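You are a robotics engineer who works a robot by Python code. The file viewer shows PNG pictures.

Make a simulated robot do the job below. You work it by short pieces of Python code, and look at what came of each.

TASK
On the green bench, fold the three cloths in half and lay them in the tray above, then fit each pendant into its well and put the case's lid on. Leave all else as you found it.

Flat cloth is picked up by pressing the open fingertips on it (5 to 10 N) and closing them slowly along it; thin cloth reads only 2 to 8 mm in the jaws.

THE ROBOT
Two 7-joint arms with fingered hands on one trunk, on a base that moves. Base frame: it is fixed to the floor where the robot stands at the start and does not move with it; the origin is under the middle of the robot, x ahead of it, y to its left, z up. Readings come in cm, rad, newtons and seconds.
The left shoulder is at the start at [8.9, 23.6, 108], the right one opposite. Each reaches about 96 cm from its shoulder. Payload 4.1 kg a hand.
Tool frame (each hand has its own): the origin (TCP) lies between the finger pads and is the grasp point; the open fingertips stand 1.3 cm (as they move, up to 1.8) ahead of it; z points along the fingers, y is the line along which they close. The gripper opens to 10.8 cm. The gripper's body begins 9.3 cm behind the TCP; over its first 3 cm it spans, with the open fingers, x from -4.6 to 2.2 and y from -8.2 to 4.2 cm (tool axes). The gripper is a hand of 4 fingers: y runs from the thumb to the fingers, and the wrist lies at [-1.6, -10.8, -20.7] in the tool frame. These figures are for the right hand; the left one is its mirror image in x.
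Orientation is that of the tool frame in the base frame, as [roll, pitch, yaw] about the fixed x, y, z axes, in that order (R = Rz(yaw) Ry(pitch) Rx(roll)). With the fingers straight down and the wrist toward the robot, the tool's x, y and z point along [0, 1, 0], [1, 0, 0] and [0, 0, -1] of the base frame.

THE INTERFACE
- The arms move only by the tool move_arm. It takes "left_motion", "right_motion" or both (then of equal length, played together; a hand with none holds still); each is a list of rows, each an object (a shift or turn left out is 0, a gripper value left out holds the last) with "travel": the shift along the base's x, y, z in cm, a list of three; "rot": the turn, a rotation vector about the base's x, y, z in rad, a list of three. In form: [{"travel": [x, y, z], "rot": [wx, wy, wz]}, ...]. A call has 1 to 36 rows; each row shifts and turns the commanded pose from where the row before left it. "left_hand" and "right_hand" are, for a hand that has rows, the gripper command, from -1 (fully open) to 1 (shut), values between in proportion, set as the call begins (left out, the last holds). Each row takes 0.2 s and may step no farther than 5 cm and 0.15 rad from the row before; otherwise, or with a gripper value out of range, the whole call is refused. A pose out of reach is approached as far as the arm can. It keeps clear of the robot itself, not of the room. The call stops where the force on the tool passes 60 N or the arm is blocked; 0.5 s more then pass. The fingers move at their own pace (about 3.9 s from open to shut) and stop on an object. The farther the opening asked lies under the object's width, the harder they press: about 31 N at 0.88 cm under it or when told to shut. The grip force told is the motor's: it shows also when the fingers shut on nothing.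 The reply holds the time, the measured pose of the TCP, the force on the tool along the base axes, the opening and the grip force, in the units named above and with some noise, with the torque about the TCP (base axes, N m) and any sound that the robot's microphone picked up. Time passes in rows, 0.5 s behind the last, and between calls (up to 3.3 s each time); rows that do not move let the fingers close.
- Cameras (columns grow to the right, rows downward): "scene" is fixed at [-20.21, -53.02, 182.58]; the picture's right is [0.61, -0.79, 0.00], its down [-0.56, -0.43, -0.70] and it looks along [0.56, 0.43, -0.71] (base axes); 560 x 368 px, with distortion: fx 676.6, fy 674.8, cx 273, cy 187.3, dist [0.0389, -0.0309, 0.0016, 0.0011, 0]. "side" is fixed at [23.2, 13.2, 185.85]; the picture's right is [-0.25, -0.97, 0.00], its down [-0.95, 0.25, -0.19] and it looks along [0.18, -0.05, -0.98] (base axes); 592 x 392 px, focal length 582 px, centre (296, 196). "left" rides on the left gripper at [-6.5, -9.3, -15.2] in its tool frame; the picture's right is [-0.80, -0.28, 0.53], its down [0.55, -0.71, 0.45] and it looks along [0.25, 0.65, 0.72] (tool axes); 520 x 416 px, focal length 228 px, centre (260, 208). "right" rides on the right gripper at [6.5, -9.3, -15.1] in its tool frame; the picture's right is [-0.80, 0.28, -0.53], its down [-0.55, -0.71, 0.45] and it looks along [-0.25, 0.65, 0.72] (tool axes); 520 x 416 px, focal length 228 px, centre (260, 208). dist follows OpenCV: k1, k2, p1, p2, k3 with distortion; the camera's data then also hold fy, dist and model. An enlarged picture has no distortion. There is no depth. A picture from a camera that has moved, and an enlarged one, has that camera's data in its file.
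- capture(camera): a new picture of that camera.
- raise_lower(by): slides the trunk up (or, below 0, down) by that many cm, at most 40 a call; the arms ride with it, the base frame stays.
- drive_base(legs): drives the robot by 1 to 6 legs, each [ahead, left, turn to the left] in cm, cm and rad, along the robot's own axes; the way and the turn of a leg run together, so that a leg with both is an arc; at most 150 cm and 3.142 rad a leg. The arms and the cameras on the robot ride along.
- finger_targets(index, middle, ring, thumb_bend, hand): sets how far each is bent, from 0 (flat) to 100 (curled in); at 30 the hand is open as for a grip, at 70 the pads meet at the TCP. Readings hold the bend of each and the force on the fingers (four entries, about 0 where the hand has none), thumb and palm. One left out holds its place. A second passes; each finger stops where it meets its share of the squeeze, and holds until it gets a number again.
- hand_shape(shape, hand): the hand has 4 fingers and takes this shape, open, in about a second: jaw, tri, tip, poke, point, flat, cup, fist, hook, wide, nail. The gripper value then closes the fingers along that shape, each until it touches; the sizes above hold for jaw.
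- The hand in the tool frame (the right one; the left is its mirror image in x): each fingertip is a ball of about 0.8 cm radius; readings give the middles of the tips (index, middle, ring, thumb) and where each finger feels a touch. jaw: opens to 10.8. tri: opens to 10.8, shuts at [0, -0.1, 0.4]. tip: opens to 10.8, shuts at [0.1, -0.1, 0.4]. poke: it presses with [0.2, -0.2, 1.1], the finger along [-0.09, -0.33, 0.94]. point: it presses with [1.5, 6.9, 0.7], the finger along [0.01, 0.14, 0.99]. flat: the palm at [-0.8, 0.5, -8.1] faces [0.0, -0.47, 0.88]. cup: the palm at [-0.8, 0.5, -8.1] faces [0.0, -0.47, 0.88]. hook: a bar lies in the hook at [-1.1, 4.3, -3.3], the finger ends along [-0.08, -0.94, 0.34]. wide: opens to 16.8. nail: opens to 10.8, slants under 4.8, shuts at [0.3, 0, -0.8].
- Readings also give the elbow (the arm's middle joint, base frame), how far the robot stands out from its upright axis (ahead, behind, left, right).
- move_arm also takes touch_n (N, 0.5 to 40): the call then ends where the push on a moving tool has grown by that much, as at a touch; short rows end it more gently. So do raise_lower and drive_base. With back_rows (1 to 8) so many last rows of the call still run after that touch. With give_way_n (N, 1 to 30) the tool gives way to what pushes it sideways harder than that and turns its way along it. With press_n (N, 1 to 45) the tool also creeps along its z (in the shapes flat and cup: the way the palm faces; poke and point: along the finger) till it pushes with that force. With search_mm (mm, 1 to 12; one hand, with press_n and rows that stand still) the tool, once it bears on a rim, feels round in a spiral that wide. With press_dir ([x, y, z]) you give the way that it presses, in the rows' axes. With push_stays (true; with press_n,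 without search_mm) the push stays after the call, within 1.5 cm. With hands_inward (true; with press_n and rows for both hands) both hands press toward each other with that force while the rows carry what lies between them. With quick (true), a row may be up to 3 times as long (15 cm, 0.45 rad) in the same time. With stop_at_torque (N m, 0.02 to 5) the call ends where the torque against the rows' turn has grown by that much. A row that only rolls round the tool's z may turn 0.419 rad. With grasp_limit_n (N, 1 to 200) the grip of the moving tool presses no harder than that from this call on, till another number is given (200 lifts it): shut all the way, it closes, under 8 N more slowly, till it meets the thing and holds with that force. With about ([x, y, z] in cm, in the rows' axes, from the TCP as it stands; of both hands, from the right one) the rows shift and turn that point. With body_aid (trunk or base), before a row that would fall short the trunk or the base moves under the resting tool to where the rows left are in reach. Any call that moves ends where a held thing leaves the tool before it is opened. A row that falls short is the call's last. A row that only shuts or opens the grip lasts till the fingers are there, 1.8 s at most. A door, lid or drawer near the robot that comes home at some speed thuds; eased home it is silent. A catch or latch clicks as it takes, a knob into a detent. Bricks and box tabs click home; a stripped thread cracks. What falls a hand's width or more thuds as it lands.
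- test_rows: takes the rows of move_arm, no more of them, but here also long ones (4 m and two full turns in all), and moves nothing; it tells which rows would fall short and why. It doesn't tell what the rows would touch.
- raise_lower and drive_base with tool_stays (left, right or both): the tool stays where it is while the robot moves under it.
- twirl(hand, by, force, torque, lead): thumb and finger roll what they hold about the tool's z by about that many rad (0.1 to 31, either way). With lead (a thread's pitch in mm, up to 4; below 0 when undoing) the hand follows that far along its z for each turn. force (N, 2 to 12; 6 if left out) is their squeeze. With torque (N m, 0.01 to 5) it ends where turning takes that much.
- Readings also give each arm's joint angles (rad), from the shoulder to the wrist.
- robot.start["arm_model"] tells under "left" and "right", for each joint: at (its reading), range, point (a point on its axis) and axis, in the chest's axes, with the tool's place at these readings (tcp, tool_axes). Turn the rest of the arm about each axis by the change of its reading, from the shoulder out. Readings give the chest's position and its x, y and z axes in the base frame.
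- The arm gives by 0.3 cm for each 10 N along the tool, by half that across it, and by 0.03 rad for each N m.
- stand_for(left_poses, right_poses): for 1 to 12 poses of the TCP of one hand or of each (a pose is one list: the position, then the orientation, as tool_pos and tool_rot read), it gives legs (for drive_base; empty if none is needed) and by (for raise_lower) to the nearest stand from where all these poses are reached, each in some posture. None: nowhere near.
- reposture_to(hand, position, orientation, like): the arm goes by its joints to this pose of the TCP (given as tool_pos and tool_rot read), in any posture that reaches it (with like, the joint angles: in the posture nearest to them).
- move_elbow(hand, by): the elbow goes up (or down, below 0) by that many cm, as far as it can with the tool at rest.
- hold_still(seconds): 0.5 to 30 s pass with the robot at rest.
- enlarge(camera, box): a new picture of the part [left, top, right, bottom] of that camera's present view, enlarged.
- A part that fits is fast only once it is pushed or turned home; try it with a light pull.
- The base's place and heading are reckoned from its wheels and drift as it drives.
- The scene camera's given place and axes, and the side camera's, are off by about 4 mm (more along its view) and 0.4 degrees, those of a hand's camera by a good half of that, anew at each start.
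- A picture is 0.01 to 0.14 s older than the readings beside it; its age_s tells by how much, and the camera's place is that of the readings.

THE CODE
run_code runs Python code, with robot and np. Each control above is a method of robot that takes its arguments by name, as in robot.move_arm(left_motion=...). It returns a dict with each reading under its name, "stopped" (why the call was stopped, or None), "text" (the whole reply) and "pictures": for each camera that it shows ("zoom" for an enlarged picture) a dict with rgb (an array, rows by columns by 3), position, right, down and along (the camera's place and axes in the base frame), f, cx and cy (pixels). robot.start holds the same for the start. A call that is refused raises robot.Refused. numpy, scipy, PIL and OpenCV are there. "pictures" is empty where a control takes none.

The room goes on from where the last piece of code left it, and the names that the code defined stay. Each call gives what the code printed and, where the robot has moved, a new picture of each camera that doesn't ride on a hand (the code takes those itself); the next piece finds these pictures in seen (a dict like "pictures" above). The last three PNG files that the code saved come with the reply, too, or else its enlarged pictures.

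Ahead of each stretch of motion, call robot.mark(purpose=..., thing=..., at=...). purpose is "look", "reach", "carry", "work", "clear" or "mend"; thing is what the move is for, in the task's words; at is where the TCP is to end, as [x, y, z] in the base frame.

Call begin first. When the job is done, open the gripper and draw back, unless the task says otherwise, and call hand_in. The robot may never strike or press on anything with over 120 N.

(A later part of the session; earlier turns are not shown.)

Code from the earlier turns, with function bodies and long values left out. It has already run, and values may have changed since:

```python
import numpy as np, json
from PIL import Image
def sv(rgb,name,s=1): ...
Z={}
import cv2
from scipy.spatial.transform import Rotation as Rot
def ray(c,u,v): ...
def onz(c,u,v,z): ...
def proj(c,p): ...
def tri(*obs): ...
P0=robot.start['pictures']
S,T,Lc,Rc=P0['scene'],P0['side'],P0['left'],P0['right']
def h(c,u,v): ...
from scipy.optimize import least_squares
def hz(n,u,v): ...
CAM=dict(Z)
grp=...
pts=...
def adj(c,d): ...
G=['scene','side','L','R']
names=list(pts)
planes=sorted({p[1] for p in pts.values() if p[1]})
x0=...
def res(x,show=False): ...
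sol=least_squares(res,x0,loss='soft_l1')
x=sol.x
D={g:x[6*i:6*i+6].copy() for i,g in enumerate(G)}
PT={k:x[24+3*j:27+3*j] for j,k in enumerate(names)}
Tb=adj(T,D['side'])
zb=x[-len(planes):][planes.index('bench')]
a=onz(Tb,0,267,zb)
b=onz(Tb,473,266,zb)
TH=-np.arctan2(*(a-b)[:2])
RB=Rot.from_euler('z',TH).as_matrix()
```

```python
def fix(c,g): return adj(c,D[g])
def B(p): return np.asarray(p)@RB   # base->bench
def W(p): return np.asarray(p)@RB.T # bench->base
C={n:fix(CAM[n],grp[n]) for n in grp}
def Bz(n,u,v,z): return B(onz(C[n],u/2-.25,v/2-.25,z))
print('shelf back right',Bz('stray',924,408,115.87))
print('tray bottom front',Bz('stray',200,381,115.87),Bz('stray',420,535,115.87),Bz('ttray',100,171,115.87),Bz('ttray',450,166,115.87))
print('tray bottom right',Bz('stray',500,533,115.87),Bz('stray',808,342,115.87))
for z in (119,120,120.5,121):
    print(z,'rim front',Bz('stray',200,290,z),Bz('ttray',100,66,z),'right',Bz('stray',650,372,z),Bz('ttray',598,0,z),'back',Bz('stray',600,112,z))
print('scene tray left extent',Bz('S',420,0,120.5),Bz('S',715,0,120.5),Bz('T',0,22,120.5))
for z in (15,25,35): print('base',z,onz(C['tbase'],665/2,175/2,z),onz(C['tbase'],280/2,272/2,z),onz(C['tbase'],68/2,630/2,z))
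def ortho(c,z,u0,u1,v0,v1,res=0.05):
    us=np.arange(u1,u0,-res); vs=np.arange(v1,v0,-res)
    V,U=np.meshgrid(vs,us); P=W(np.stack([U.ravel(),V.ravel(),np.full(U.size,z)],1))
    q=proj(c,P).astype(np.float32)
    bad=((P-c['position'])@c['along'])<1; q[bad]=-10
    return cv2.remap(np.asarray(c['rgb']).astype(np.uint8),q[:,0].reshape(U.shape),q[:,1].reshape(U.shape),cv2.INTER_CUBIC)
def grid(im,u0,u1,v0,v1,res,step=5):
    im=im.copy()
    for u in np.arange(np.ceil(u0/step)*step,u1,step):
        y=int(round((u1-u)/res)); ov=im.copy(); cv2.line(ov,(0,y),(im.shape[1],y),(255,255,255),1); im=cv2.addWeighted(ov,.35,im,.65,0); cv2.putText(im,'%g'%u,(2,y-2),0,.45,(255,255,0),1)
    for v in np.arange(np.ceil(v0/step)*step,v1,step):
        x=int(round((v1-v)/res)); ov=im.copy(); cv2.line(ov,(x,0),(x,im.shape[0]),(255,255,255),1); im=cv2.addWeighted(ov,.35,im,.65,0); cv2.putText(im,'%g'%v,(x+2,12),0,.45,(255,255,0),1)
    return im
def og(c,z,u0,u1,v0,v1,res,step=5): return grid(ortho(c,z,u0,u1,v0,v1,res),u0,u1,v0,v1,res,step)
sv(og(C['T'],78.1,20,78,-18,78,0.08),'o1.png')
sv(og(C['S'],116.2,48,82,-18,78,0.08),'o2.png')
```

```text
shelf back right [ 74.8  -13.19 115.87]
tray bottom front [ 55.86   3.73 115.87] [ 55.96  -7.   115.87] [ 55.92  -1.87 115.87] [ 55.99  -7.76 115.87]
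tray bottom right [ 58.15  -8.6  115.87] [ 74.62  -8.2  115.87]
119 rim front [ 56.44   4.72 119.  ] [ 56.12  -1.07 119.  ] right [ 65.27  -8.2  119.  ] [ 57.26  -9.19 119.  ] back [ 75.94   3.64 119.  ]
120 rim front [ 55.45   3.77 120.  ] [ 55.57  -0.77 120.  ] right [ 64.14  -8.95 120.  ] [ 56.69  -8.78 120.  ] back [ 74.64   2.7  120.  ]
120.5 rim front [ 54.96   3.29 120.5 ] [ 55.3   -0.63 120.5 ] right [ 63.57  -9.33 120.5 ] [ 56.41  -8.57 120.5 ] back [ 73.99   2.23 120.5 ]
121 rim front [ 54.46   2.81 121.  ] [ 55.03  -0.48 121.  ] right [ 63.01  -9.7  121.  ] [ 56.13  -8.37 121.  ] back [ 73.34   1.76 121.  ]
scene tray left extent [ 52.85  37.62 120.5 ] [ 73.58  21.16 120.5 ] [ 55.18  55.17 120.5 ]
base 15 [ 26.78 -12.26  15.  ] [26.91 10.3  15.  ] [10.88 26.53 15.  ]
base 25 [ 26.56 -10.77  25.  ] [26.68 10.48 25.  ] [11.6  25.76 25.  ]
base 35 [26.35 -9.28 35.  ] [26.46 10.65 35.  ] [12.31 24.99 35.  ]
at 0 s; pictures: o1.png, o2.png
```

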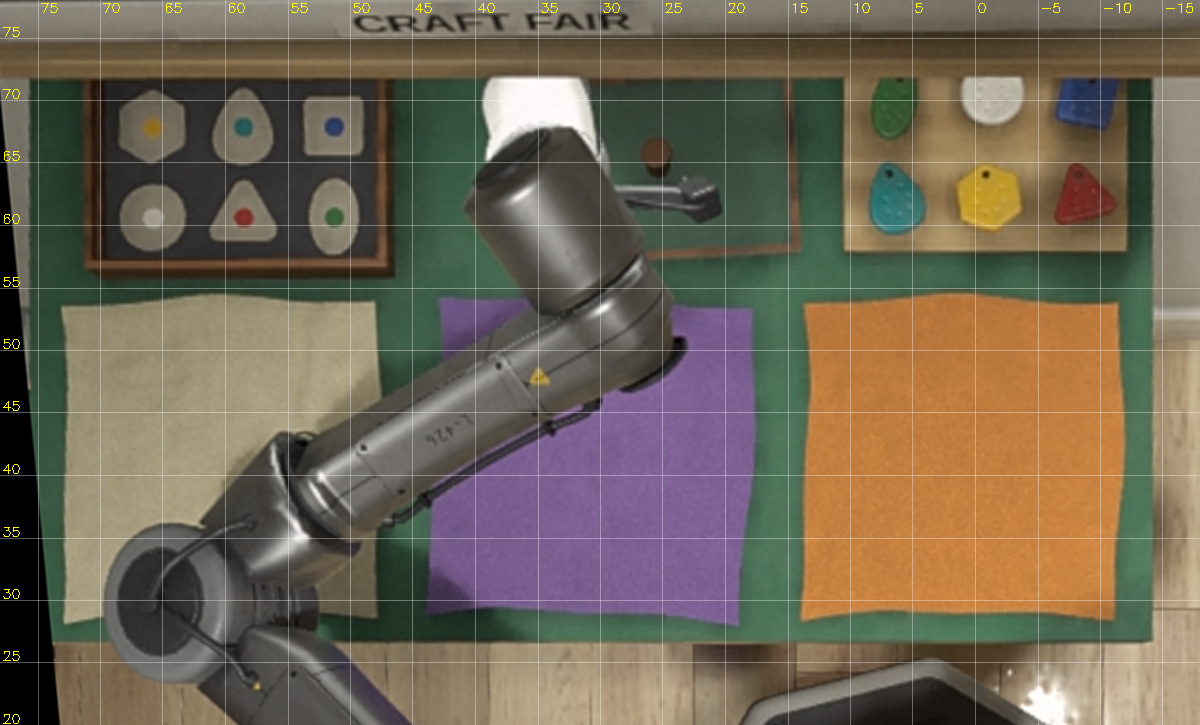

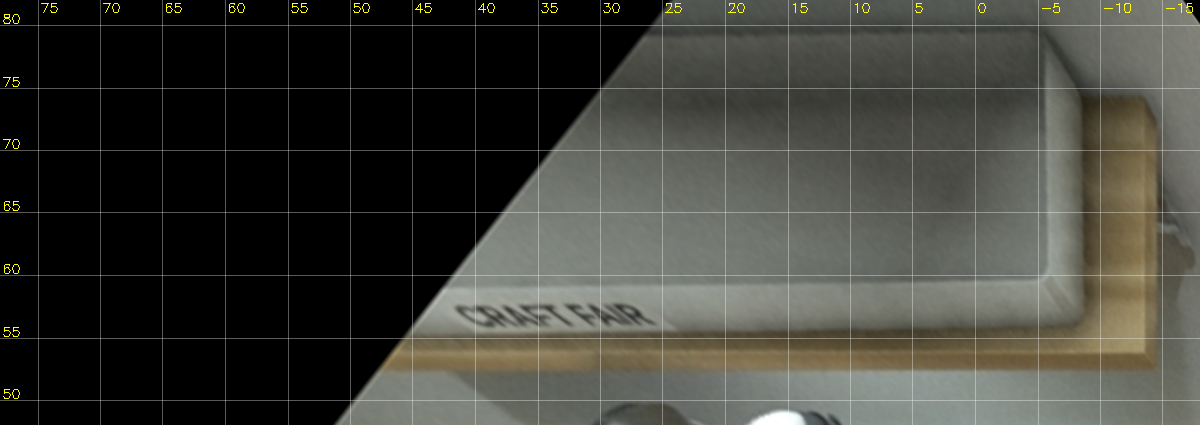

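```python
for n,(c,b) in dict(sleft=('scene',[0,0,240,160]),sunder=('scene',[340,250,520,368]),tleft=('side',[0,0,200,392])).items():
    r=robot.enlarge(camera=c,box=b); Z[n]=r['pictures']['zoom']; C[n]=fix(Z[n],c)
    im=np.clip((Z[n]['rgb']/255.)**0.7*255,0,255)
    sv(im,n+'.png',2)
def onu(c,px,py,u):
    o,d=ray(c,px,py);o=B(o);d=B(d); return o+d*(u-o[0])/d[0]
for p in [(140,20),(150,80),(20,10),(38,85),(0,25),(25,110),(0,80)]: print(p,onu(C['S'],*p,74.8))
print('label',onu(C['T'],143,21,55.8),onu(C['T'],252,20,55.8))
```

```text
(140, 20) [ 74.8  112.67  72.9 ]
(150, 80) [ 74.8  112.35  50.76]
(20, 10) [ 74.8  234.43  20.65]
(38, 85) [ 74.8  242.2  -26.01]
(0, 25) [ 74.8  278.16  -8.13]
(25, 110) [ 74.8  284.72 -68.69]
(0, 80) [ 74.8  321.06 -67.6 ]
label [ 55.8   38.56 116.6 ] [ 55.8   24.37 116.78]
at 0 s; pictures: sleft.png, sunder.png, tleft.png
```

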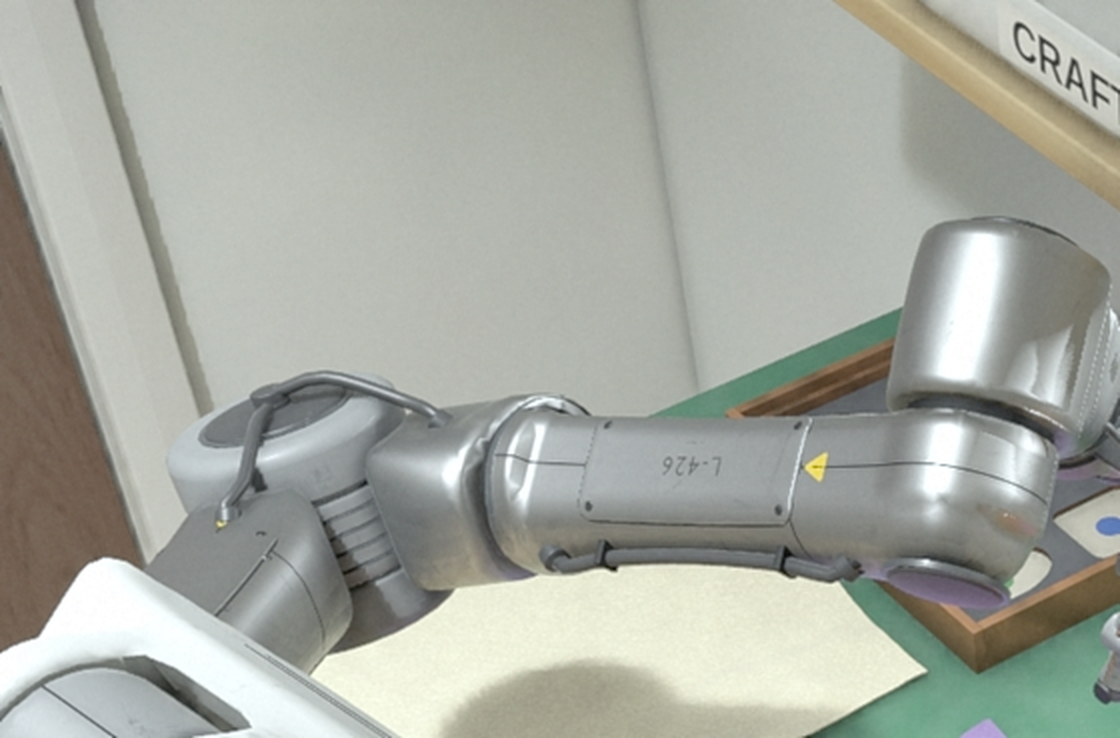

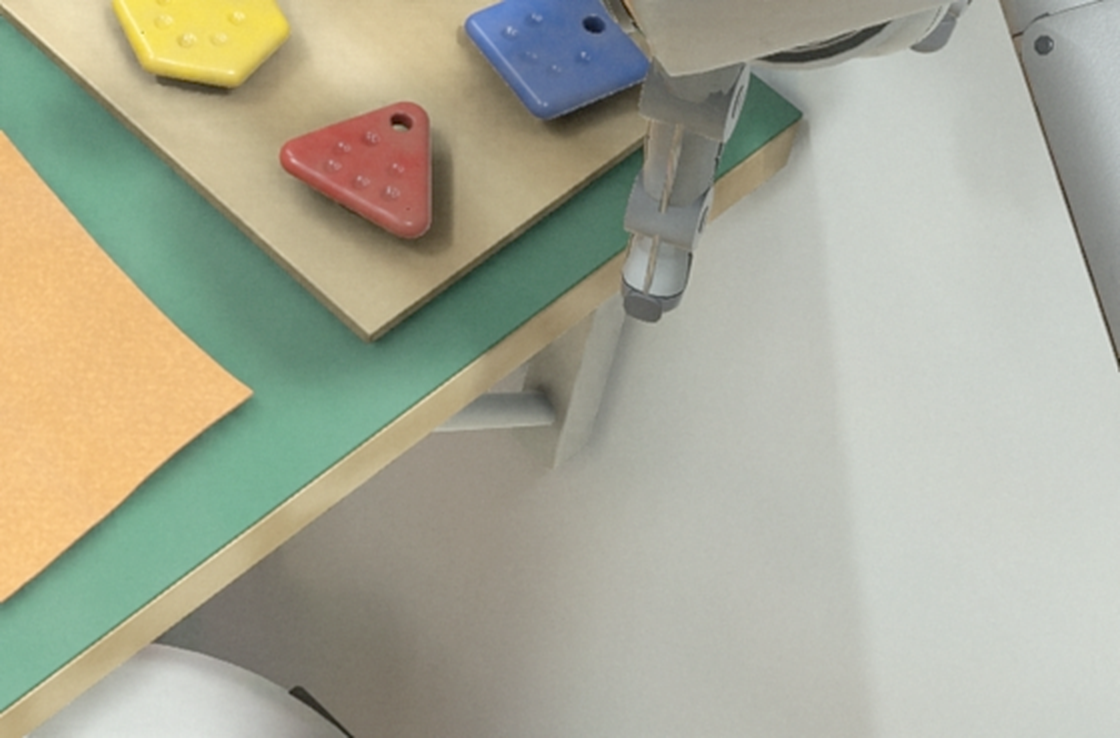

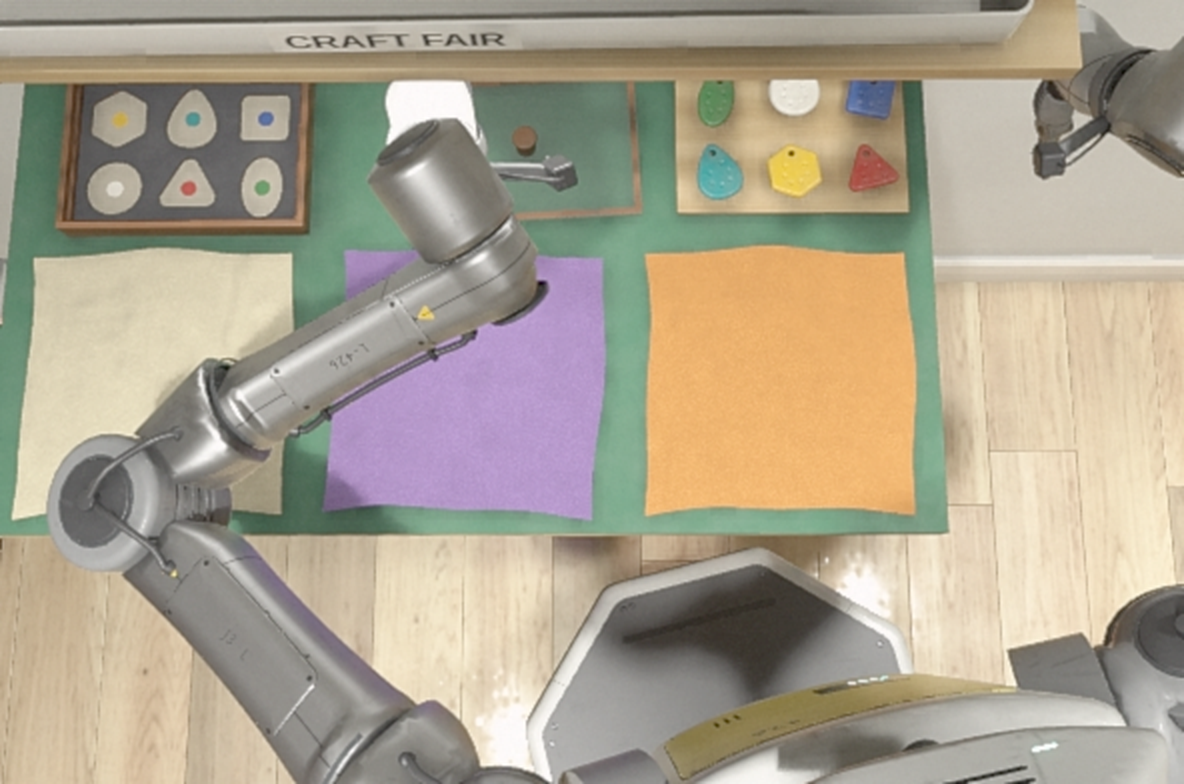

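```python
AM=robot.start['arm_model']; last=robot.start
def fk(side,q,chest=None,cax=None):
    m=AM[side]; R=np.eye(3); t=np.zeros(3); P=[];A=[]
    for i in range(7):
        a=np.array(m['axis'][i]);a=a/np.linalg.norm(a);p=np.array(m['point'][i])
        P.append(R@p+t);A.append(R@a)
        Ri=Rot.from_rotvec(a*(q[i]-m['at'][i])).as_matrix()
        t=R@(p-Ri@p)+t; R=R@Ri
    tcp=R@np.array(m['tcp'])+t; TR=R@np.array(m['tool_axes']).T
    P=np.array(P);A=np.array(A)
    if chest is not None:
        M=np.array(cax).T; return M@tcp+chest,M@TR,P@M.T+chest,A@M.T
    return tcp,TR,P,A
for s in('left','right'):
    print(fk(s,last[s+'_joint angles'],np.array(last['chest position']),last['chest axes']))
R0=np.array([[0,1,0],[1,0,0],[0,0,-1.]]).T
def ori(yaw=0,tilt=0,roll=0):
    # bench-frame orientation: yaw about z (deg), tilt>0 fingertips forward, roll about the closing line
    return Rot.from_euler('z',yaw,degrees=True).as_matrix()@Rot.from_euler('y',-tilt,degrees=True).as_matrix()@Rot.from_euler('x',roll,degrees=True).as_matrix()@R0
def pose(s,r=None):
    r=r or last
    return np.array(r[s+'_tool_pos']),Rot.from_euler('xyz',r[s+'_tool_rot']).as_matrix()
def row(p0,R0_,p1,R1): return dict(travel=[float(a) for a in p1-p0],rot=[float(a) for a in Rot.from_matrix(R1@R0_.T).as_rotvec()])
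def trows(s,wps):
    p,R=pose(s);o=[]
    for pb,Rb in wps:
        p1=W(np.array(pb,float));R1=RB@Rb;o.append(row(p,R,p1,R1));p,R=p1,R1
    return o
print(B(pose('left')[0]),B(pose('right')[0]))
for d in (9.5,9,8.5,8):
    w=lambda v:[((41.2,v,84),ori()),((41.2,v,79.2),ori()),((41.2,v,95),ori()),((44,v+4,134),ori(0,20)),((71,v+4,134),ori(0,25)),((71,v+4,127),ori(0,25)),((62,v+4,120),ori(0,25))]
    r=robot.test_rows(left_motion=trows('left',w(1.2+d)),right_motion=trows('right',w(1.2-d)))
    print(d,r['text'])
```

```text
(array([63.97, 15.03, 91.43]), array([[-0.,  1.,  0.],
       [ 1.,  0.,  0.],
       [ 0.,  0., -1.]]), array([[  7.  ,  16.57, 106.95],
       [  8.88,  23.61, 107.97],
       [ 17.41,  30.63, 104.87],
       [ 39.43,  44.77,  98.27],
       [ 44.34,  35.37, 101.25],
       [ 53.1 ,  16.61, 112.1 ],
       [ 56.42,  16.62, 107.72]]), array([[ 0.  , -0.96, -0.3 ],
       [ 0.51, -0.25,  0.82],
       [-0.74, -0.61,  0.27],
       [-0.07, -0.33, -0.94],
       [-0.17,  0.93, -0.32],
       [-0.75, -0.33, -0.57],
       [-0.6 , -0.  ,  0.8 ]]))
(array([ 56.23, -33.13,  90.97]), array([[ 0.,  1.,  0.],
       [ 1., -0., -0.],
       [-0.,  0., -1.]]), array([[  7.  , -16.56, 106.95],
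       [  8.57, -23.73, 107.59],
       [ 12.1 , -34.65, 107.42],
       [ 23.27, -59.22, 107.7 ],
       [ 32.94, -54.47, 110.01],
       [ 45.39, -34.75, 111.66],
       [ 48.71, -34.75, 107.28]]), array([[-0.  , -0.96,  0.3 ],
       [-0.69, -0.21, -0.69],
       [ 0.31, -0.95, -0.01],
       [-0.19, -0.08,  0.98],
       [ 0.72,  0.67,  0.2 ],
       [-0.56,  0.72, -0.42],
       [ 0.6 , -0.  , -0.8 ]]))
[58.7  30.26 91.13] [ 63.   -18.32  90.71]
9.5 left hand would fall short: row 1, 3, 4, 5 (row 1: joint 3, 4 at its end (1 is at the shoulder); short by 1.2 cm and 0.017 rad; another posture of the arm reaches the last pose; with body_aid the robot looks for a place from which the rows are in reach)
right hand would fall short: row 1, 2, 3, 4 (row 1: joint 4 at its end (1 is at the shoulder); short by 6.8 cm and 0.07 rad; another posture of the arm reaches the last pose; with body_aid the robot looks for a place from which the rows are in reach)
left fingertips at the last pose, as now bent (base frame): [[68.9, -3.1, 122.3], [69.5, -1.3, 122.3], [69.7, 0.5, 122.7], [58.5, 1.2, 117.3]]
right fingertips at the last pose, as now bent (base frame): [[64.7, -19.8, 122.3], [64.3, -21.7, 122.4], [63.7, -23.4, 122.7], [53.5, -18.6, 117.4]]
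9 left hand would fall short: row 3, 4, 5 (row 3: joint 3, 4, 7 at its end (1 is at the shoulder); short by 10.9 cm and 0.0 rad; another posture of the arm reaches the last pose; with body_aid the robot looks for a place from which the rows are in reach)
right hand would fall short: row 1, 2, 3, 4 (row 1: joint 4 at its end (1 is at the shoulder); short by 6.8 cm and 0.052 rad; another posture of the arm reaches the last pose; with body_aid the robot looks for a place from which the rows are in reach)
left fingertips at the last pose, as now bent (base frame): [[68.8, -3.6, 122.3], [69.3, -1.8, 122.3], [69.6, 0.0, 122.7], [58.4, 0.7, 117.3]]
right fingertips at the last pose, as now bent (base frame): [[64.8, -19.3, 122.3], [64.4, -21.2, 122.4], [63.8, -22.9, 122.7], [53.6, -18.1, 117.4]]
8.5 left hand would fall short: row 3, 4, 5 (row 3: joint 3, 4, 7 at its end (1 is at the shoulder); short by 9.9 cm and 0.0 rad; another posture of the arm reaches the last pose; with body_aid the robot looks for a place from which the rows are in reach)
right hand would fall short: row 1, 2, 3, 4 (row 1: joint 4 at its end (1 is at the shoulder); short by 6.7 cm and 0.052 rad; another posture of the arm reaches the last pose; with body_aid the robot looks for a place from which the rows are in reach)
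left fingertips at the last pose, as now bent (base frame): [[68.7, -4.1, 122.3], [69.2, -2.3, 122.3], [69.5, -0.5, 122.7], [58.3, 0.2, 117.3]]
right fingertips at the last pose, as now bent (base frame): [[64.9, -18.8, 122.3], [64.6, -20.7, 122.4], [63.9, -22.4, 122.7], [53.7, -17.6, 117.4]]
8 left hand would fall short: row 3, 4, 5 (row 3: joint 3, 4, 7 at its end (1 is at the shoulder); short by 8.9 cm and 0.0 rad; another posture of the arm reaches the last pose; with body_aid the robot looks for a place from which the rows are in reach)
right hand would fall short: row 1, 2, 3, 4 (row 1: joint 4 at its end (1 is at the shoulder); short by 6.5 cm and 0.052 rad; another posture of the arm reaches the last pose; with body_aid the robot looks for a place from which the rows are in reach)
left fingertips at the last pose, as now bent (base frame): [[68.5, -4.6, 122.3], [69.1, -2.7, 122.3], [69.4, -1.0, 122.7], [58.1, -0.3, 117.3]]
right fingertips at the last pose, as now bent (base frame): [[65.1, -18.4, 122.3], [64.7, -20.2, 122.4], [64.1, -21.9, 122.7], [53.9, -17.2, 117.4]]
at 0 s; pictures: scene, side
```

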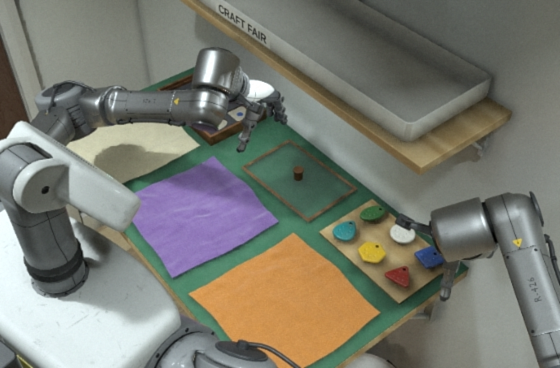

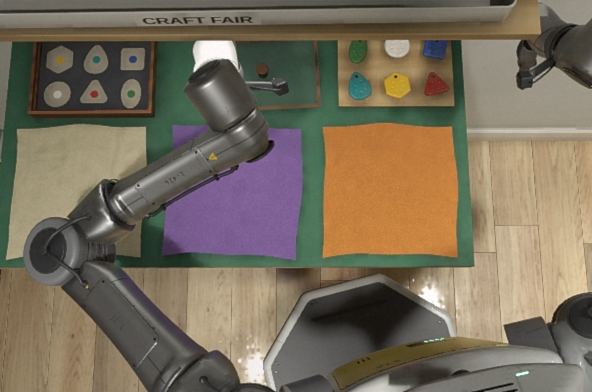

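```python
LIM={s:np.array(AM[s]['range']) for s in AM}
def ik_step(s,q,p,R,qref=None,it=12,k=0.0):
    q=q.copy()
    for _ in range(it):
        t,TR,P,A=fk(s,q)
        e=np.r_[(p-t)/30,Rot.from_matrix(R@TR.T).as_rotvec()]
        J=np.vstack([np.cross(A,t-P).T/30,A.T])
        Ji=J.T@np.linalg.inv(J@J.T+1e-4*np.eye(6))
        lo,hi=LIM[s].T
        g=np.clip(lo+0.3-q,0,None)-np.clip(q-hi+0.3,0,None)
        if qref is not None: g=g+k*(qref-q)
        q=np.clip(q+Ji@e+(np.eye(7)-Ji@J)@g*0.3,lo,hi)
        if np.linalg.norm(e)<1e-3: break
    t,TR,P,A=fk(s,q)
    return q,np.linalg.norm(p-t),P
def sim(s,q,wps,stand,trunk,verbose=True):
    # stand: (u,v,heading rel. bench, deg)
    Rs=Rot.from_euler('z',stand[2],degrees=True).as_matrix(); o=np.array([stand[0],stand[1],106.9+trunk])+Rs@[0.63,0,0]
    t,TR,_,_=fk(s,q); q=np.array(q,float); out=[]
    for pb,Rb in wps:
        p1=Rs.T@(np.array(pb,float)-o); R1=Rs.T@Rb; rv=Rot.from_matrix(R1@TR.T).as_rotvec()
        n=int(max(np.linalg.norm(p1-t)/4,np.linalg.norm(rv)/.15))+1; em=0
        for i in range(1,n+1):
            q,e,P=ik_step(s,q,t+(p1-t)*i/n,Rot.from_rotvec(rv*i/n).as_matrix()@TR); em=max(em,e)
        t,TR=p1,R1; mg=np.minimum(q-LIM[s][:,0],LIM[s][:,1]-q)
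        if verbose: print(s[0],np.array(pb),'err %.1f'%em,'margin %.2f j%d'%(mg.min(),mg.argmin()+1),q,'elbow',(Rs@P[3]+o).round(0))
    return q
def wp(v,dv): return [((41.2,v,79.2),ori()),((41.2,v,95),ori()),((43,v,115),ori()),((50,v+dv,134),ori(0,10)),((71,v+dv,134),ori(0,25)),((71,v+dv,127),ori(0,25)),((62,v+dv,120),ori(0,25))]
for st,tr in (((-12,3,0),0),((-12,3,0),15)):
    print(st,tr)
    sim('left',last['left_joint angles'],wp(10.2,4),st,tr); sim('right',last['right_joint angles'],wp(-7.8,4),st,tr)
```

```text
(-12, 3, 0) 0
l [41.2 10.2 79.2] err 0.0 margin 0.18 j4 [ 0.9   0.68 -1.14  2.33  0.48 -1.81  1.55] elbow [26. 44. 91.]
l [41.2 10.2 95. ] err 0.0 margin 0.09 j4 [ 1.26  0.79 -0.97  2.42  0.98 -1.91  1.67] elbow [ 31.  44. 105.]
l [ 43.   10.2 115. ] err 0.0 margin 0.21 j6 [ 1.78  0.95 -0.95  2.15  1.48 -1.8   1.55] elbow [ 28.  44. 124.]
l [ 50.   14.2 134. ] err 0.0 margin 0.26 j6 [ 2.07  0.95 -1.04  1.65  1.45 -1.74  1.14] elbow [ 24.  41. 132.]
l [ 71.   14.2 134. ] err 0.0 margin 0.73 j6 [ 1.99  0.7  -1.18  1.07  1.1  -1.28  0.85] elbow [ 30.  33. 129.]
l [ 71.   14.2 127. ] err 0.0 margin 0.75 j6 [ 1.87  0.77 -1.2   1.3   1.01 -1.26  1.01] elbow [ 31.  37. 125.]
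l [ 62.   14.2 120. ] err 0.0 margin 0.61 j6 [ 1.75  0.96 -1.18  1.82  0.92 -1.4   1.3 ] elbow [ 29.  44. 122.]
r [41.2 -7.8 79.2] err 0.0 margin 0.33 j6 [ 0.95  0.82 -0.86  2.15 -2.44  1.67 -1.89] elbow [ 26. -42.  96.]
r [41.2 -7.8 95. ] err 0.0 margin 0.18 j6 [ 1.25  0.89 -0.74  2.12 -2.09  1.83 -1.88] elbow [ 29. -41. 106.]
r [ 43.   -7.8 115. ] err 0.0 margin 0.18 j6 [ 1.72  0.99 -0.82  1.78 -1.75  1.83 -2.04] elbow [ 28. -40. 122.]
r [ 50.   -3.8 134. ] err 0.0 margin 0.26 j6 [ 2.11  0.84 -0.99  1.19 -1.8   1.75 -2.36] elbow [ 25. -31. 134.]
r [ 71.   -3.8 134. ] err 0.0 margin 0.30 j7 [ 2.06  0.58 -1.02  0.57 -2.03  1.23 -2.7 ] elbow [ 29. -22. 131.]
r [ 71.   -3.8 127. ] err 0.0 margin 0.49 j7 [ 1.94  0.67 -1.07  0.86 -2.07  1.22 -2.51] elbow [ 31. -27. 127.]
r [ 62.   -3.8 120. ] err 0.0 margin 0.65 j6 [ 1.86  0.87 -1.11  1.44 -2.11  1.35 -2.15] elbow [ 29. -34. 126.]
(-12, 3, 0) 15
l [41.2 10.2 79.2] err 0.0 margin 0.44 j4 [ 0.64  0.61 -1.25  2.07  0.14 -1.54  1.47] elbow [20. 44. 97.]
l [41.2 10.2 95. ] err 0.0 margin 0.14 j6 [ 0.85  0.64 -1.06  2.34  0.46 -1.87  1.48] elbow [ 26.  43. 104.]
l [ 43.   10.2 115. ] err 0.0 margin 0.13 j6 [ 1.38  0.83 -0.93  2.34  1.11 -1.88  1.63] elbow [ 31.  44. 124.]
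l [ 50.   14.2 134. ] err 0.0 margin 0.27 j6 [ 1.72  0.99 -0.93  2.04  1.25 -1.74  1.35] elbow [ 28.  46. 137.]
l [ 71.   14.2 134. ] err 0.0 margin 0.71 j6 [ 1.67  0.78 -1.09  1.47  0.83 -1.3   1.09] elbow [ 32.  39. 134.]
l [ 71.   14.2 127. ] err 0.0 margin 0.74 j6 [ 1.56  0.79 -1.12  1.57  0.73 -1.26  1.18] elbow [ 32.  41. 130.]
l [ 62.   14.2 120. ] err 0.0 margin 0.54 j4 [ 1.41  0.9  -1.14  1.97  0.59 -1.42  1.4 ] elbow [ 30.  46. 126.]
r [41.2 -7.8 79.2] err 0.0 margin 0.12 j5 [ 0.72  0.74 -0.99  2.   -2.74  1.44 -1.91] elbow [ 22. -42. 102.]
r [41.2 -7.8 95. ] err 0.0 margin 0.31 j6 [ 0.95  0.82 -0.83  2.16 -2.43  1.7  -1.9 ] elbow [ 26. -42. 110.]
r [ 43.   -7.8 115. ] err 0.0 margin 0.19 j6 [ 1.36  0.91 -0.73  2.02 -2.01  1.82 -1.94] elbow [ 30. -41. 125.]
r [ 50.   -3.8 134. ] err 0.0 margin 0.25 j6 [ 1.78  0.86 -0.84  1.61 -1.96  1.76 -2.13] elbow [ 30. -35. 139.]
r [ 71.   -3.8 134. ] err 0.0 margin 0.59 j5 [ 1.74  0.69 -0.91  1.09 -2.27  1.28 -2.4 ] elbow [ 33. -29. 136.]
r [ 71.   -3.8 127. ] err 0.0 margin 0.53 j5 [ 1.64  0.71 -0.94  1.22 -2.33  1.24 -2.29] elbow [ 33. -31. 132.]
r [ 62.   -3.8 120. ] err 0.0 margin 0.46 j5 [ 1.53  0.83 -0.98  1.67 -2.4   1.4  -2.01] elbow [ 32. -36. 129.]
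at 0 s; pictures: none, as the robot has not moved
```

```python
from scipy.interpolate import PchipInterpolator, CubicSpline
from scipy.spatial.transform import Slerp
OFF=np.zeros(4)  # true bench coords = Rz(OFF[3]) @ odometry bench coords + OFF[:3]
def Ro(): return Rot.from_euler('z',OFF[3]).as_matrix()
def toB(p): return Ro()@B(p)+OFF[:3]
def toW(pb): return W(Ro().T@(np.array(pb,float)-OFF[:3]))
def RtoB(R): return Ro()@RB.T@R
def RtoW(Rb): return RB@Ro().T@Rb
def poseB(s,r=None):
    p,R=pose(s,r); return toB(p),RtoB(R)
def upd(r):
    global last; last=r; return r
def st(r=None,sides=('left','right')):
    r=r or last
    print('t',r['time'],'stopped:',r['stopped'],'base',r['robot x, y, heading'],'chest z',r['chest position'][2])
    for s in sides:
        p,R=poseB(s,r)
        print(s,p,'rot',np.degrees(Rot.from_matrix(R@R0.T).as_rotvec()),'F',r[s+'_wrist_force'],'w',r[s+'_width'],'g',r[s+'_grip_force'],'ff',r[s+'_finger forces'],'\n    q',r[s+'_joint angles'],'elbow',toB(r[s+'_elbow']).round(0),'tips',r[s+'_fingertips'])
    for l in r['text'].split('\n'):
        if l.split(':')[0] not in r: print('  >',l)
def leg_to(u,v,hd):
    x,y,th=last['robot x, y, heading']; t=toW([u,v,0]); th1=TH+np.radians(hd)-OFF[3]; a=th1-th
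    d=Rot.from_euler('z',-(th+a/2)).apply([t[0]-x,t[1]-y,0])/np.sinc(a/2/np.pi)
    return [float(d[0]),float(d[1]),float(a)]
def mark(purpose,thing,pb): robot.mark(purpose=purpose,thing=thing,at=[round(float(a),1) for a in toW(pb)])
def paths(spec,speed=3.5,rspeed=0.12,n=None,ease=(1,1)):
    """spec: side -> list of (pos,R) bench waypoints (equal counts); smooth rows through them"""
    cur={s:[poseB(s)]+[(np.array(p,float),R) for p,R in w] for s,w in spec.items()}
    m=len(next(iter(cur.values()))); seg=[]
    for i in range(1,m):
        seg.append(max(max(np.linalg.norm(w[i][0]-w[i-1][0])/speed,Rot.from_matrix(w[i][1]@w[i-1][1].T).magnitude()/rspeed,1e-3) for w in cur.values()))
    T_=np.r_[0,np.cumsum(seg)]
    N=n or int(np.ceil(T_[-1]+0.5*sum(ease)))
    while True:
        w=np.ones(N)
        if N>2:
            if ease[0]: w[0]=0.5
            if ease[1]: w[-1]=0.5
        ts=np.r_[0,np.cumsum(w)]/w.sum()*T_[-1]; ts[-1]=T_[-1]; out={}; ok=True
        for s,wp_ in cur.items():
            P=PchipInterpolator(T_,np.array([a for a,_ in wp_]))(ts)
            Rr=Slerp(T_,Rot.from_matrix([b for _,b in wp_]))(ts).as_matrix()
            out[s]=[row(toW(P[i]),RtoW(Rr[i]),toW(P[i+1]),RtoW(Rr[i+1])) for i in range(N)]
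            ok&=all(np.linalg.norm(r['travel'])<4.95 and np.linalg.norm(r['rot'])<0.148 for r in out[s])
        if ok: return {s+'_motion':o for s,o in out.items()}
        N+=1
def test(m): 
    t=robot.test_rows(**m)['text']; print('rows',len(next(iter(m.values()))),'\n'.join(l for l in t.split('\n') if 'fingertips' not in l)); return t
def go(m,**k): return upd(robot.move_arm(**m,**k))
def still(n,sides=('left','right')): return {s+'_motion':[dict(travel=[0,0,0])]*n for s in sides}
def gw(w): return float(np.clip(1-2*w/10.8,-1,1))
def hcam(c,s):
    """hand-camera picture -> corrected, in the fixed cameras' frame"""
    c=dict(c); M=RB@Ro()@RB.T
    c['position']=W(toB(c['position']))
    for k in('right','down','along'): c[k]=M@np.array(c[k])
    return c
def cap(s): 
    c=robot.capture(camera=s)['pictures'][s]
    return hcam(c,s) if s in('left','right') else fix(c,s)
def zoom(s,box):
    c=robot.enlarge(camera=s,box=[float(b) for b in box])['pictures']['zoom']
    return hcam(c,s) if s in('left','right') else fix(c,s)
lg=leg_to(-13,3,0); print(lg)
mark('reach','orange cloth',(41.2,-8,79.3))
upd(robot.drive_base(legs=[lg])); st()
```

```text
[-12.357888745106052, 4.67417682107432, -0.24830683893766173]
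t 1.7 stopped: None base [-11.7, 5.66, -0.249] chest z 106.93
left [51.42 17.91 91.21] rot [ 0.11  0.09 -0.03] F [0.9, -0.6, 2.0] w 10.78 g 0.1 ff [0.1, 0.0, 0.0, 0.0, 0.0, 0.0] 
    q [1.037, 0.829, -0.808, 2.129, 0.799, -1.723, 1.232] elbow [27. 48. 98.] tips [[-0.87, 6.05, 0.36], [1.01, 6.22, 0.4], [2.82, 6.1, -0.03], [0.79, -6.07, 0.19]]
right [ 43.6  -30.24  90.78] rot [ 0.    0.09 -0.03] F [1.2, 0.6, -1.7] w 10.79 g 0.1 ff [0.1, 0.1, 0.1, 0.0, 0.0, 0.0] 
    q [0.806, 1.431, -0.55, 2.005, -1.937, 1.292, -2.372] elbow [ 10. -56. 108.] tips [[0.9, 6.08, 0.41], [-1.04, 6.27, 0.44], [-2.8, 6.15, 0.01], [-0.69, -6.16, 0.16]]
at 2 s; pictures: scene, side
```

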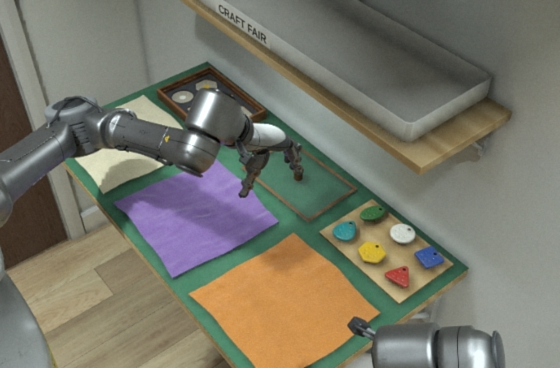

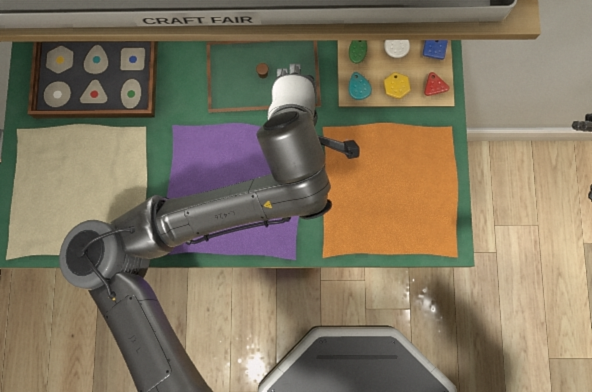

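```python
cl=cap('left'); cr=cap('right')
def over(c,P,s=2,col=(255,0,0)):
    im=np.array(Image.fromarray(np.asarray(c['rgb']).astype(np.uint8)).resize((c['rgb'].shape[1]*s,c['rgb'].shape[0]*s),Image.LANCZOS))
    P=np.atleast_2d(P); ok=((P-c['position'])@c['along'])>1
    for q in proj(c,P[ok]):
        cv2.drawMarker(im,(int(round((q[0]+.5)*s-.5)),int(round((q[1]+.5)*s-.5))),col,cv2.MARKER_CROSS,9,1)
    return im
LM=np.array(list(PT.values()))
sv(over(cl,LM),'a.png'); sv(over(cr,LM),'b.png')
Z['scase2']=zoom('scene',[155,55,275,135]); sv(Z['scase2']['rgb'],'c.png',2)
Z['sboard2']=zoom('scene',[315,192,460,305])
```

```text
at 2 s; pictures: a.png, b.png, c.png
```

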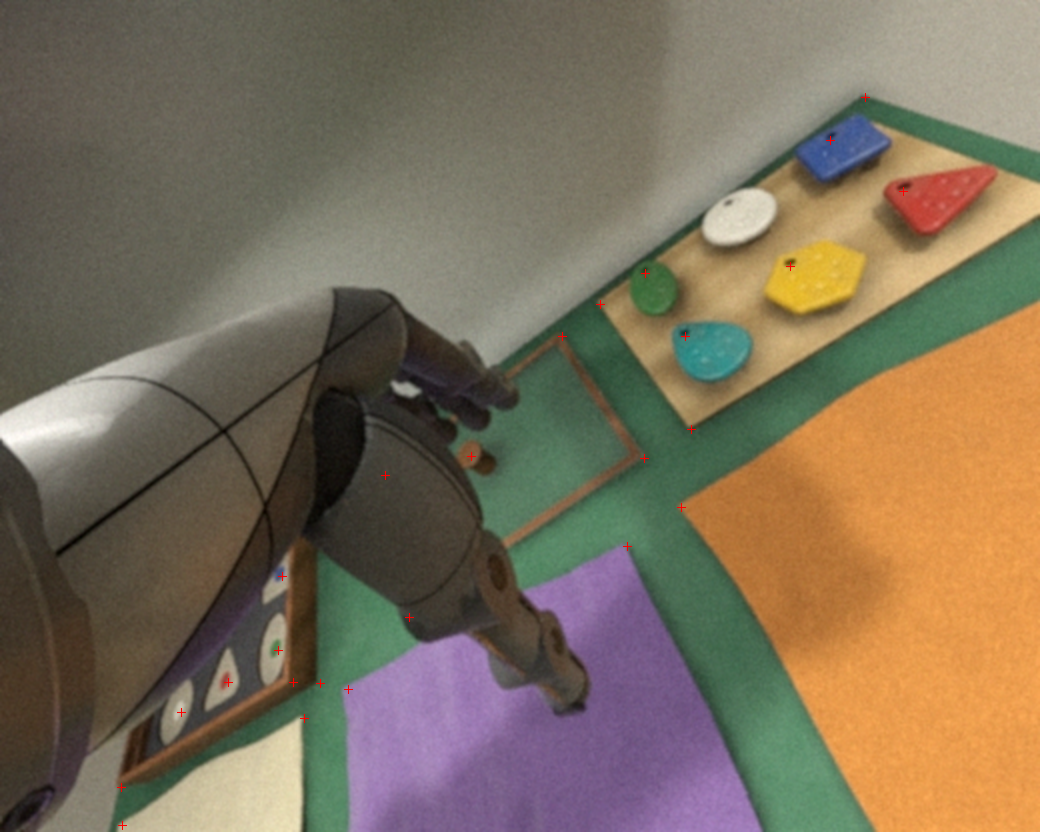

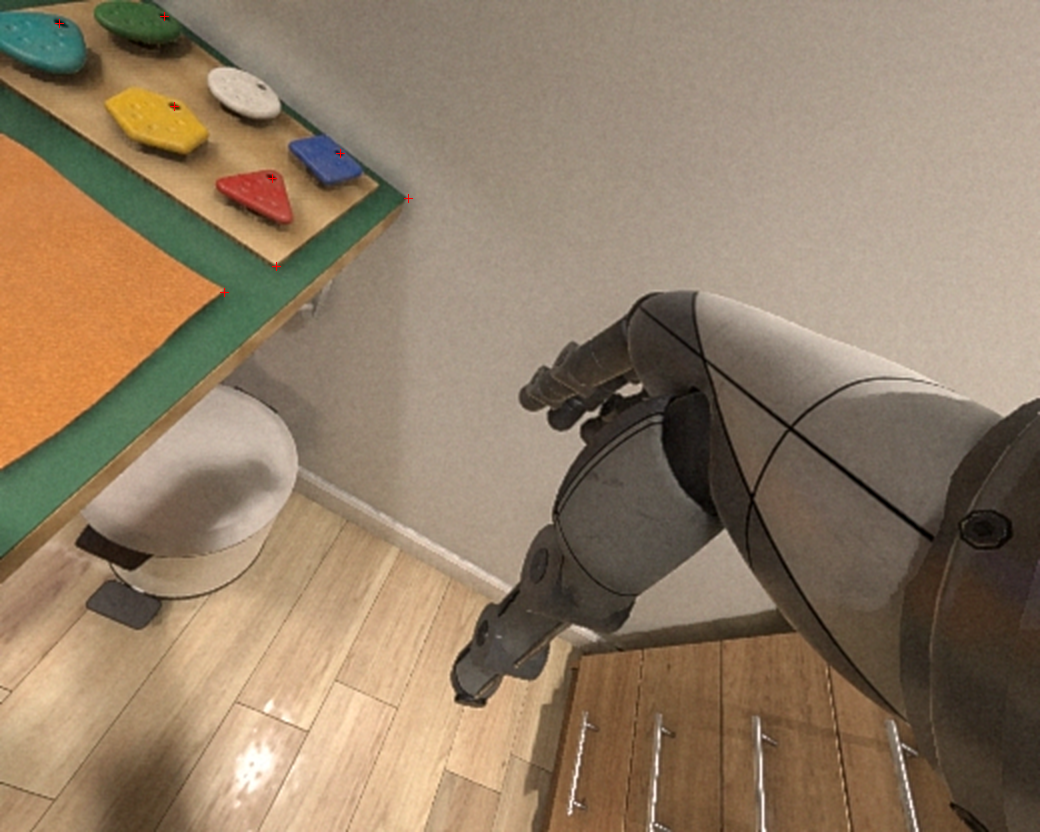

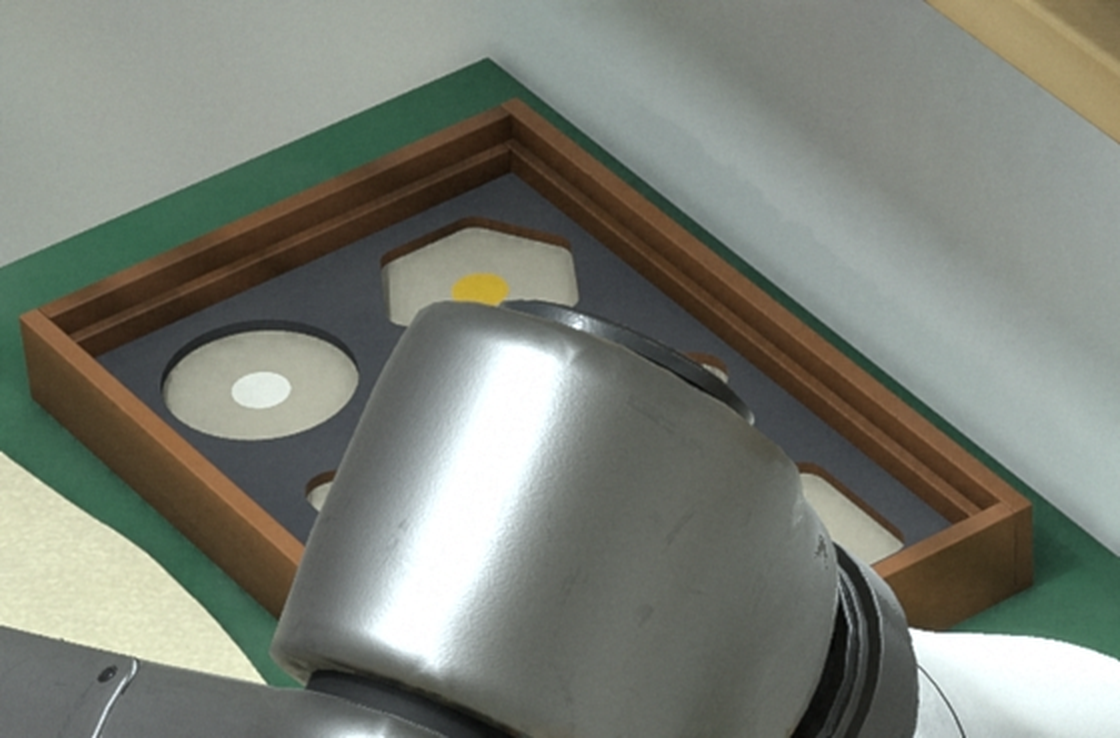

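```python
print('drawers',B(onz(cr,572/2,672/2,0)),B(onz(cr,545/2,830/2,0)))
def cloth_outline(name,z=78.1,cam=None,box=(22,58,-16,78)):
    cam=cam or cap('side'); res=0.05; im=ortho(cam,z,*box,res); hsv=cv2.cvtColor(cv2.GaussianBlur(im,(0,0),1.5),cv2.COLOR_RGB2HSV).astype(int)
    H,S_,V=hsv[...,0],hsv[...,1],hsv[...,2]
    m=dict(orange=(H>6)&(H<22)&(S_>130),purple=(H>120)&(H<160)&(S_>40),beige=(H>15)&(H<40)&(S_>25)&(S_<110)&(V>90))[name]
    m[int((box[1]-26.9)/res):]=0; m[:int((box[1]-55.3)/res)]=0
    n,lab,stt,_=cv2.connectedComponentsWithStats(cv2.morphologyEx(m.astype(np.uint8),cv2.MORPH_OPEN,np.ones((5,5))))
    m=lab==1+stt[1:,4].argmax(); cols=np.where(m.any(0))[0]
    for x_ in np.linspace(cols[0]+25,cols[-1]-25,11).astype(int):
        r_=np.where(m[:,x_])[0]; a,b=box[1]-r_[0]*res,box[1]-r_[-1]*res; print('v %.1f far %.2f near %.2f mid %.2f'%(box[3]-x_*res,a,b,(a+b)/2))
    for u in (30,35,41.2,47,52):
        c_=np.where(m[int((box[1]-u)/res)])[0]
        if len(c_): print('u',u,'v %.2f %.2f mid %.2f'%(box[3]-c_[0]*res,box[3]-c_[-1]*res,box[3]-(c_[0]+c_[-1])*res/2))
cloth_outline('orange',cam=C['T'])
for d in (9.2,8.6):
    w=lambda v:[((41.2,v,84),ori()),((41.2,v,79.2),ori()),((41.2,v,95),ori()),((43,v+1,115),ori()),((50,v+4,134),ori(0,10)),((71,v+4,134),ori(0,25)),((71,v+4,127),ori(0,25)),((62,v+4,120),ori(0,25))]
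    test(dict(left_motion=trows('left',w(.9+d)),right_motion=trows('right',w(.9-d))))
```

```text
drawers [ 67.23 -99.11   0.  ] [  36.36 -100.09    0.  ]
v 12.6 far 53.65 near 28.70 mid 41.17
v 10.3 far 53.75 near 29.05 mid 41.40
v 8.0 far 53.85 near 29.25 mid 41.55
v 5.6 far 54.10 near 29.25 mid 41.67
v 3.3 far 54.40 near 29.15 mid 41.77
v 1.0 far 54.50 near 29.05 mid 41.77
v -1.3 far 54.25 near 29.15 mid 41.70
v -3.6 far 53.95 near 29.15 mid 41.55
v -6.0 far 53.75 near 29.05 mid 41.40
v -8.2 far 53.60 near 28.80 mid 41.20
v -10.6 far 53.75 near 28.55 mid 41.15
u 30 v 13.80 -11.05 mid 1.38
u 35 v 13.60 -11.20 mid 1.20
u 41.2 v 13.50 -11.75 mid 0.88
u 47 v 13.10 -11.60 mid 0.75
u 52 v 13.45 -11.35 mid 1.05
rows 8 every row is in reach
rows 8 every row is in reach
at 2 s; pictures: scene, side
```

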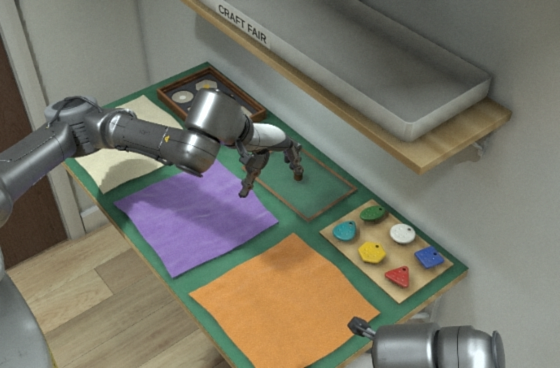

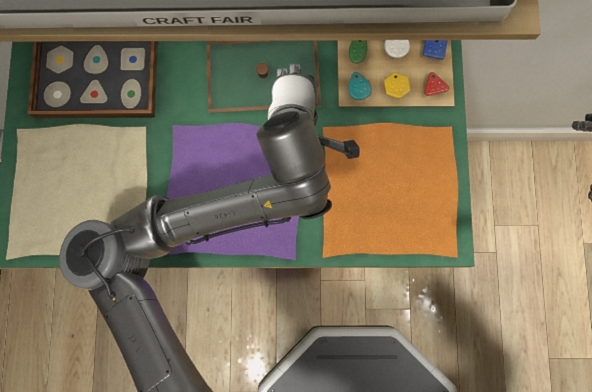

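```python
z=zoom('side',[250,50,380,170]); sv(og(z,106.5,32,52,4,26,0.025,2),'a.png')
print(toB(cl['position']))
z=zoom('scene',[170,80,320,205]); sv(z['rgb'],'b.png',2)
```

```text
[ 42.12  11.33 106.21]
at 2 s; pictures: a.png, b.png
```

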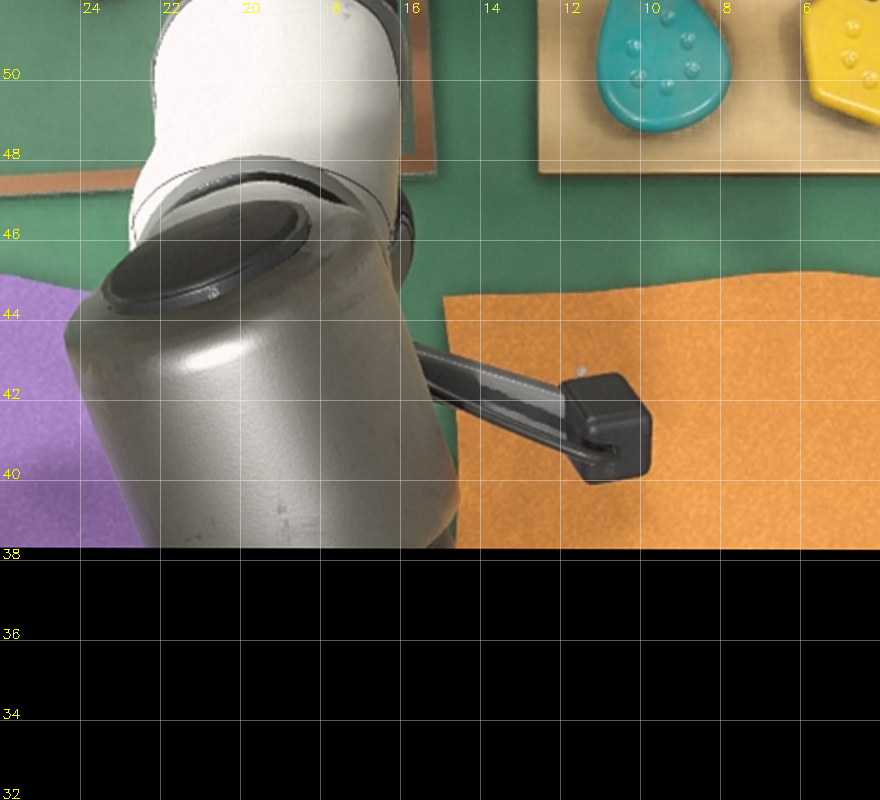

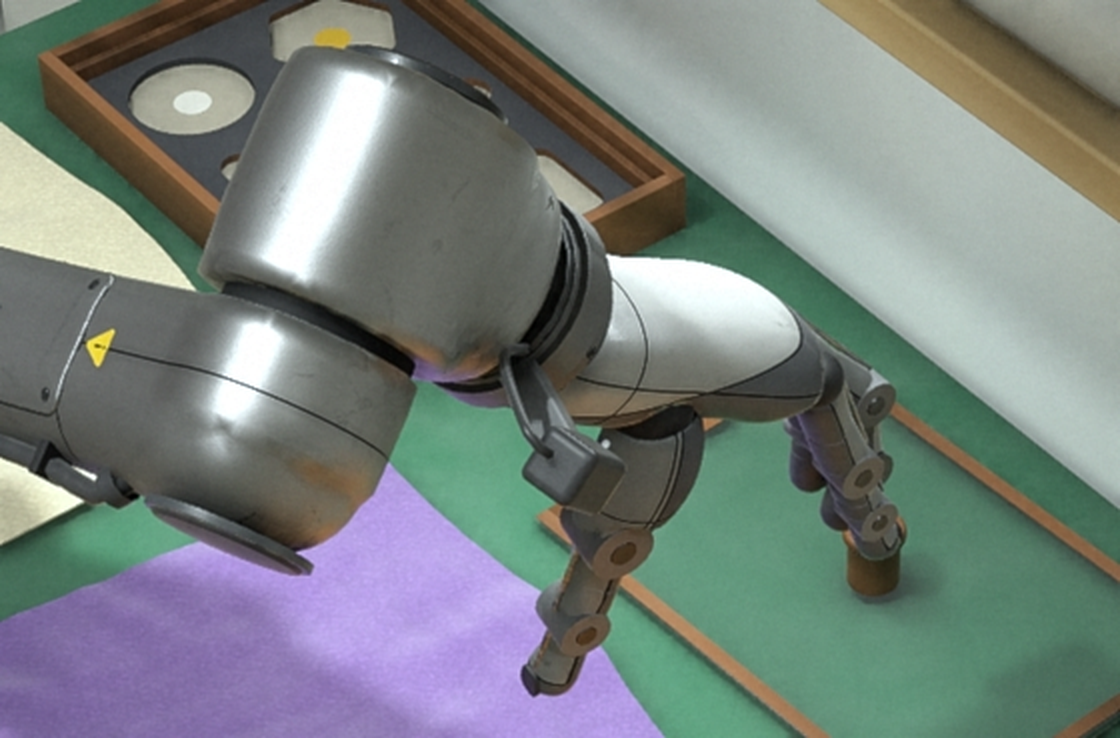

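```python
d=9.1; uc,vc=41.35,1.0
m=paths(dict(left=[((uc+1,vc+d+1,85),ori()),((uc,vc+d,81.2),ori())],right=[((uc,vc-d-3,85),ori()),((uc,vc-d,81.2),ori())]),speed=3.0)
test(m)
mark('reach','orange cloth',(uc,vc-d,79.6))
go(m,left_hand=gw(6),right_hand=gw(6)); st()
cl=cap('left'); cr=cap('right')
sv(over(cl,LM),'a.png'); sv(over(cr,LM),'b.png')
```

```text
rows 10 every row is in reach
t 4.7 stopped: None base [-11.7, 5.67, -0.249] chest z 106.88
left [41.33 10.22 81.19] rot [0.11 0.09 0.09] F [-0.4, 0.4, 0.6] w 5.98 g 0.2 ff [0.0, 0.0, 0.0, 0.0, 0.0, 0.0] 
    q [0.946, 0.696, -1.103, 2.339, 0.539, -1.826, 1.543] elbow [26. 44. 92.] tips [[-0.81, 3.64, 0.5], [0.96, 3.68, 0.41], [2.77, 3.75, 0.04], [0.45, -3.81, 0.31]]
right [41.38 -8.08 81.27] rot [ 0.    0.21 -0.03] F [0.4, -0.3, 0.4] w 5.92 g 0.0 ff [0.1, 0.2, 0.0, 0.1, 0.0, 0.1] 
    q [1.012, 0.845, -0.857, 2.135, -2.377, 1.672, -1.89] elbow [ 26. -42.  98.] tips [[0.78, 3.81, 0.37], [-1.02, 3.75, 0.4], [-2.68, 3.79, -0.06], [-0.45, -3.76, 0.22]]
at 5 s; pictures: scene, side, a.png, b.png
```

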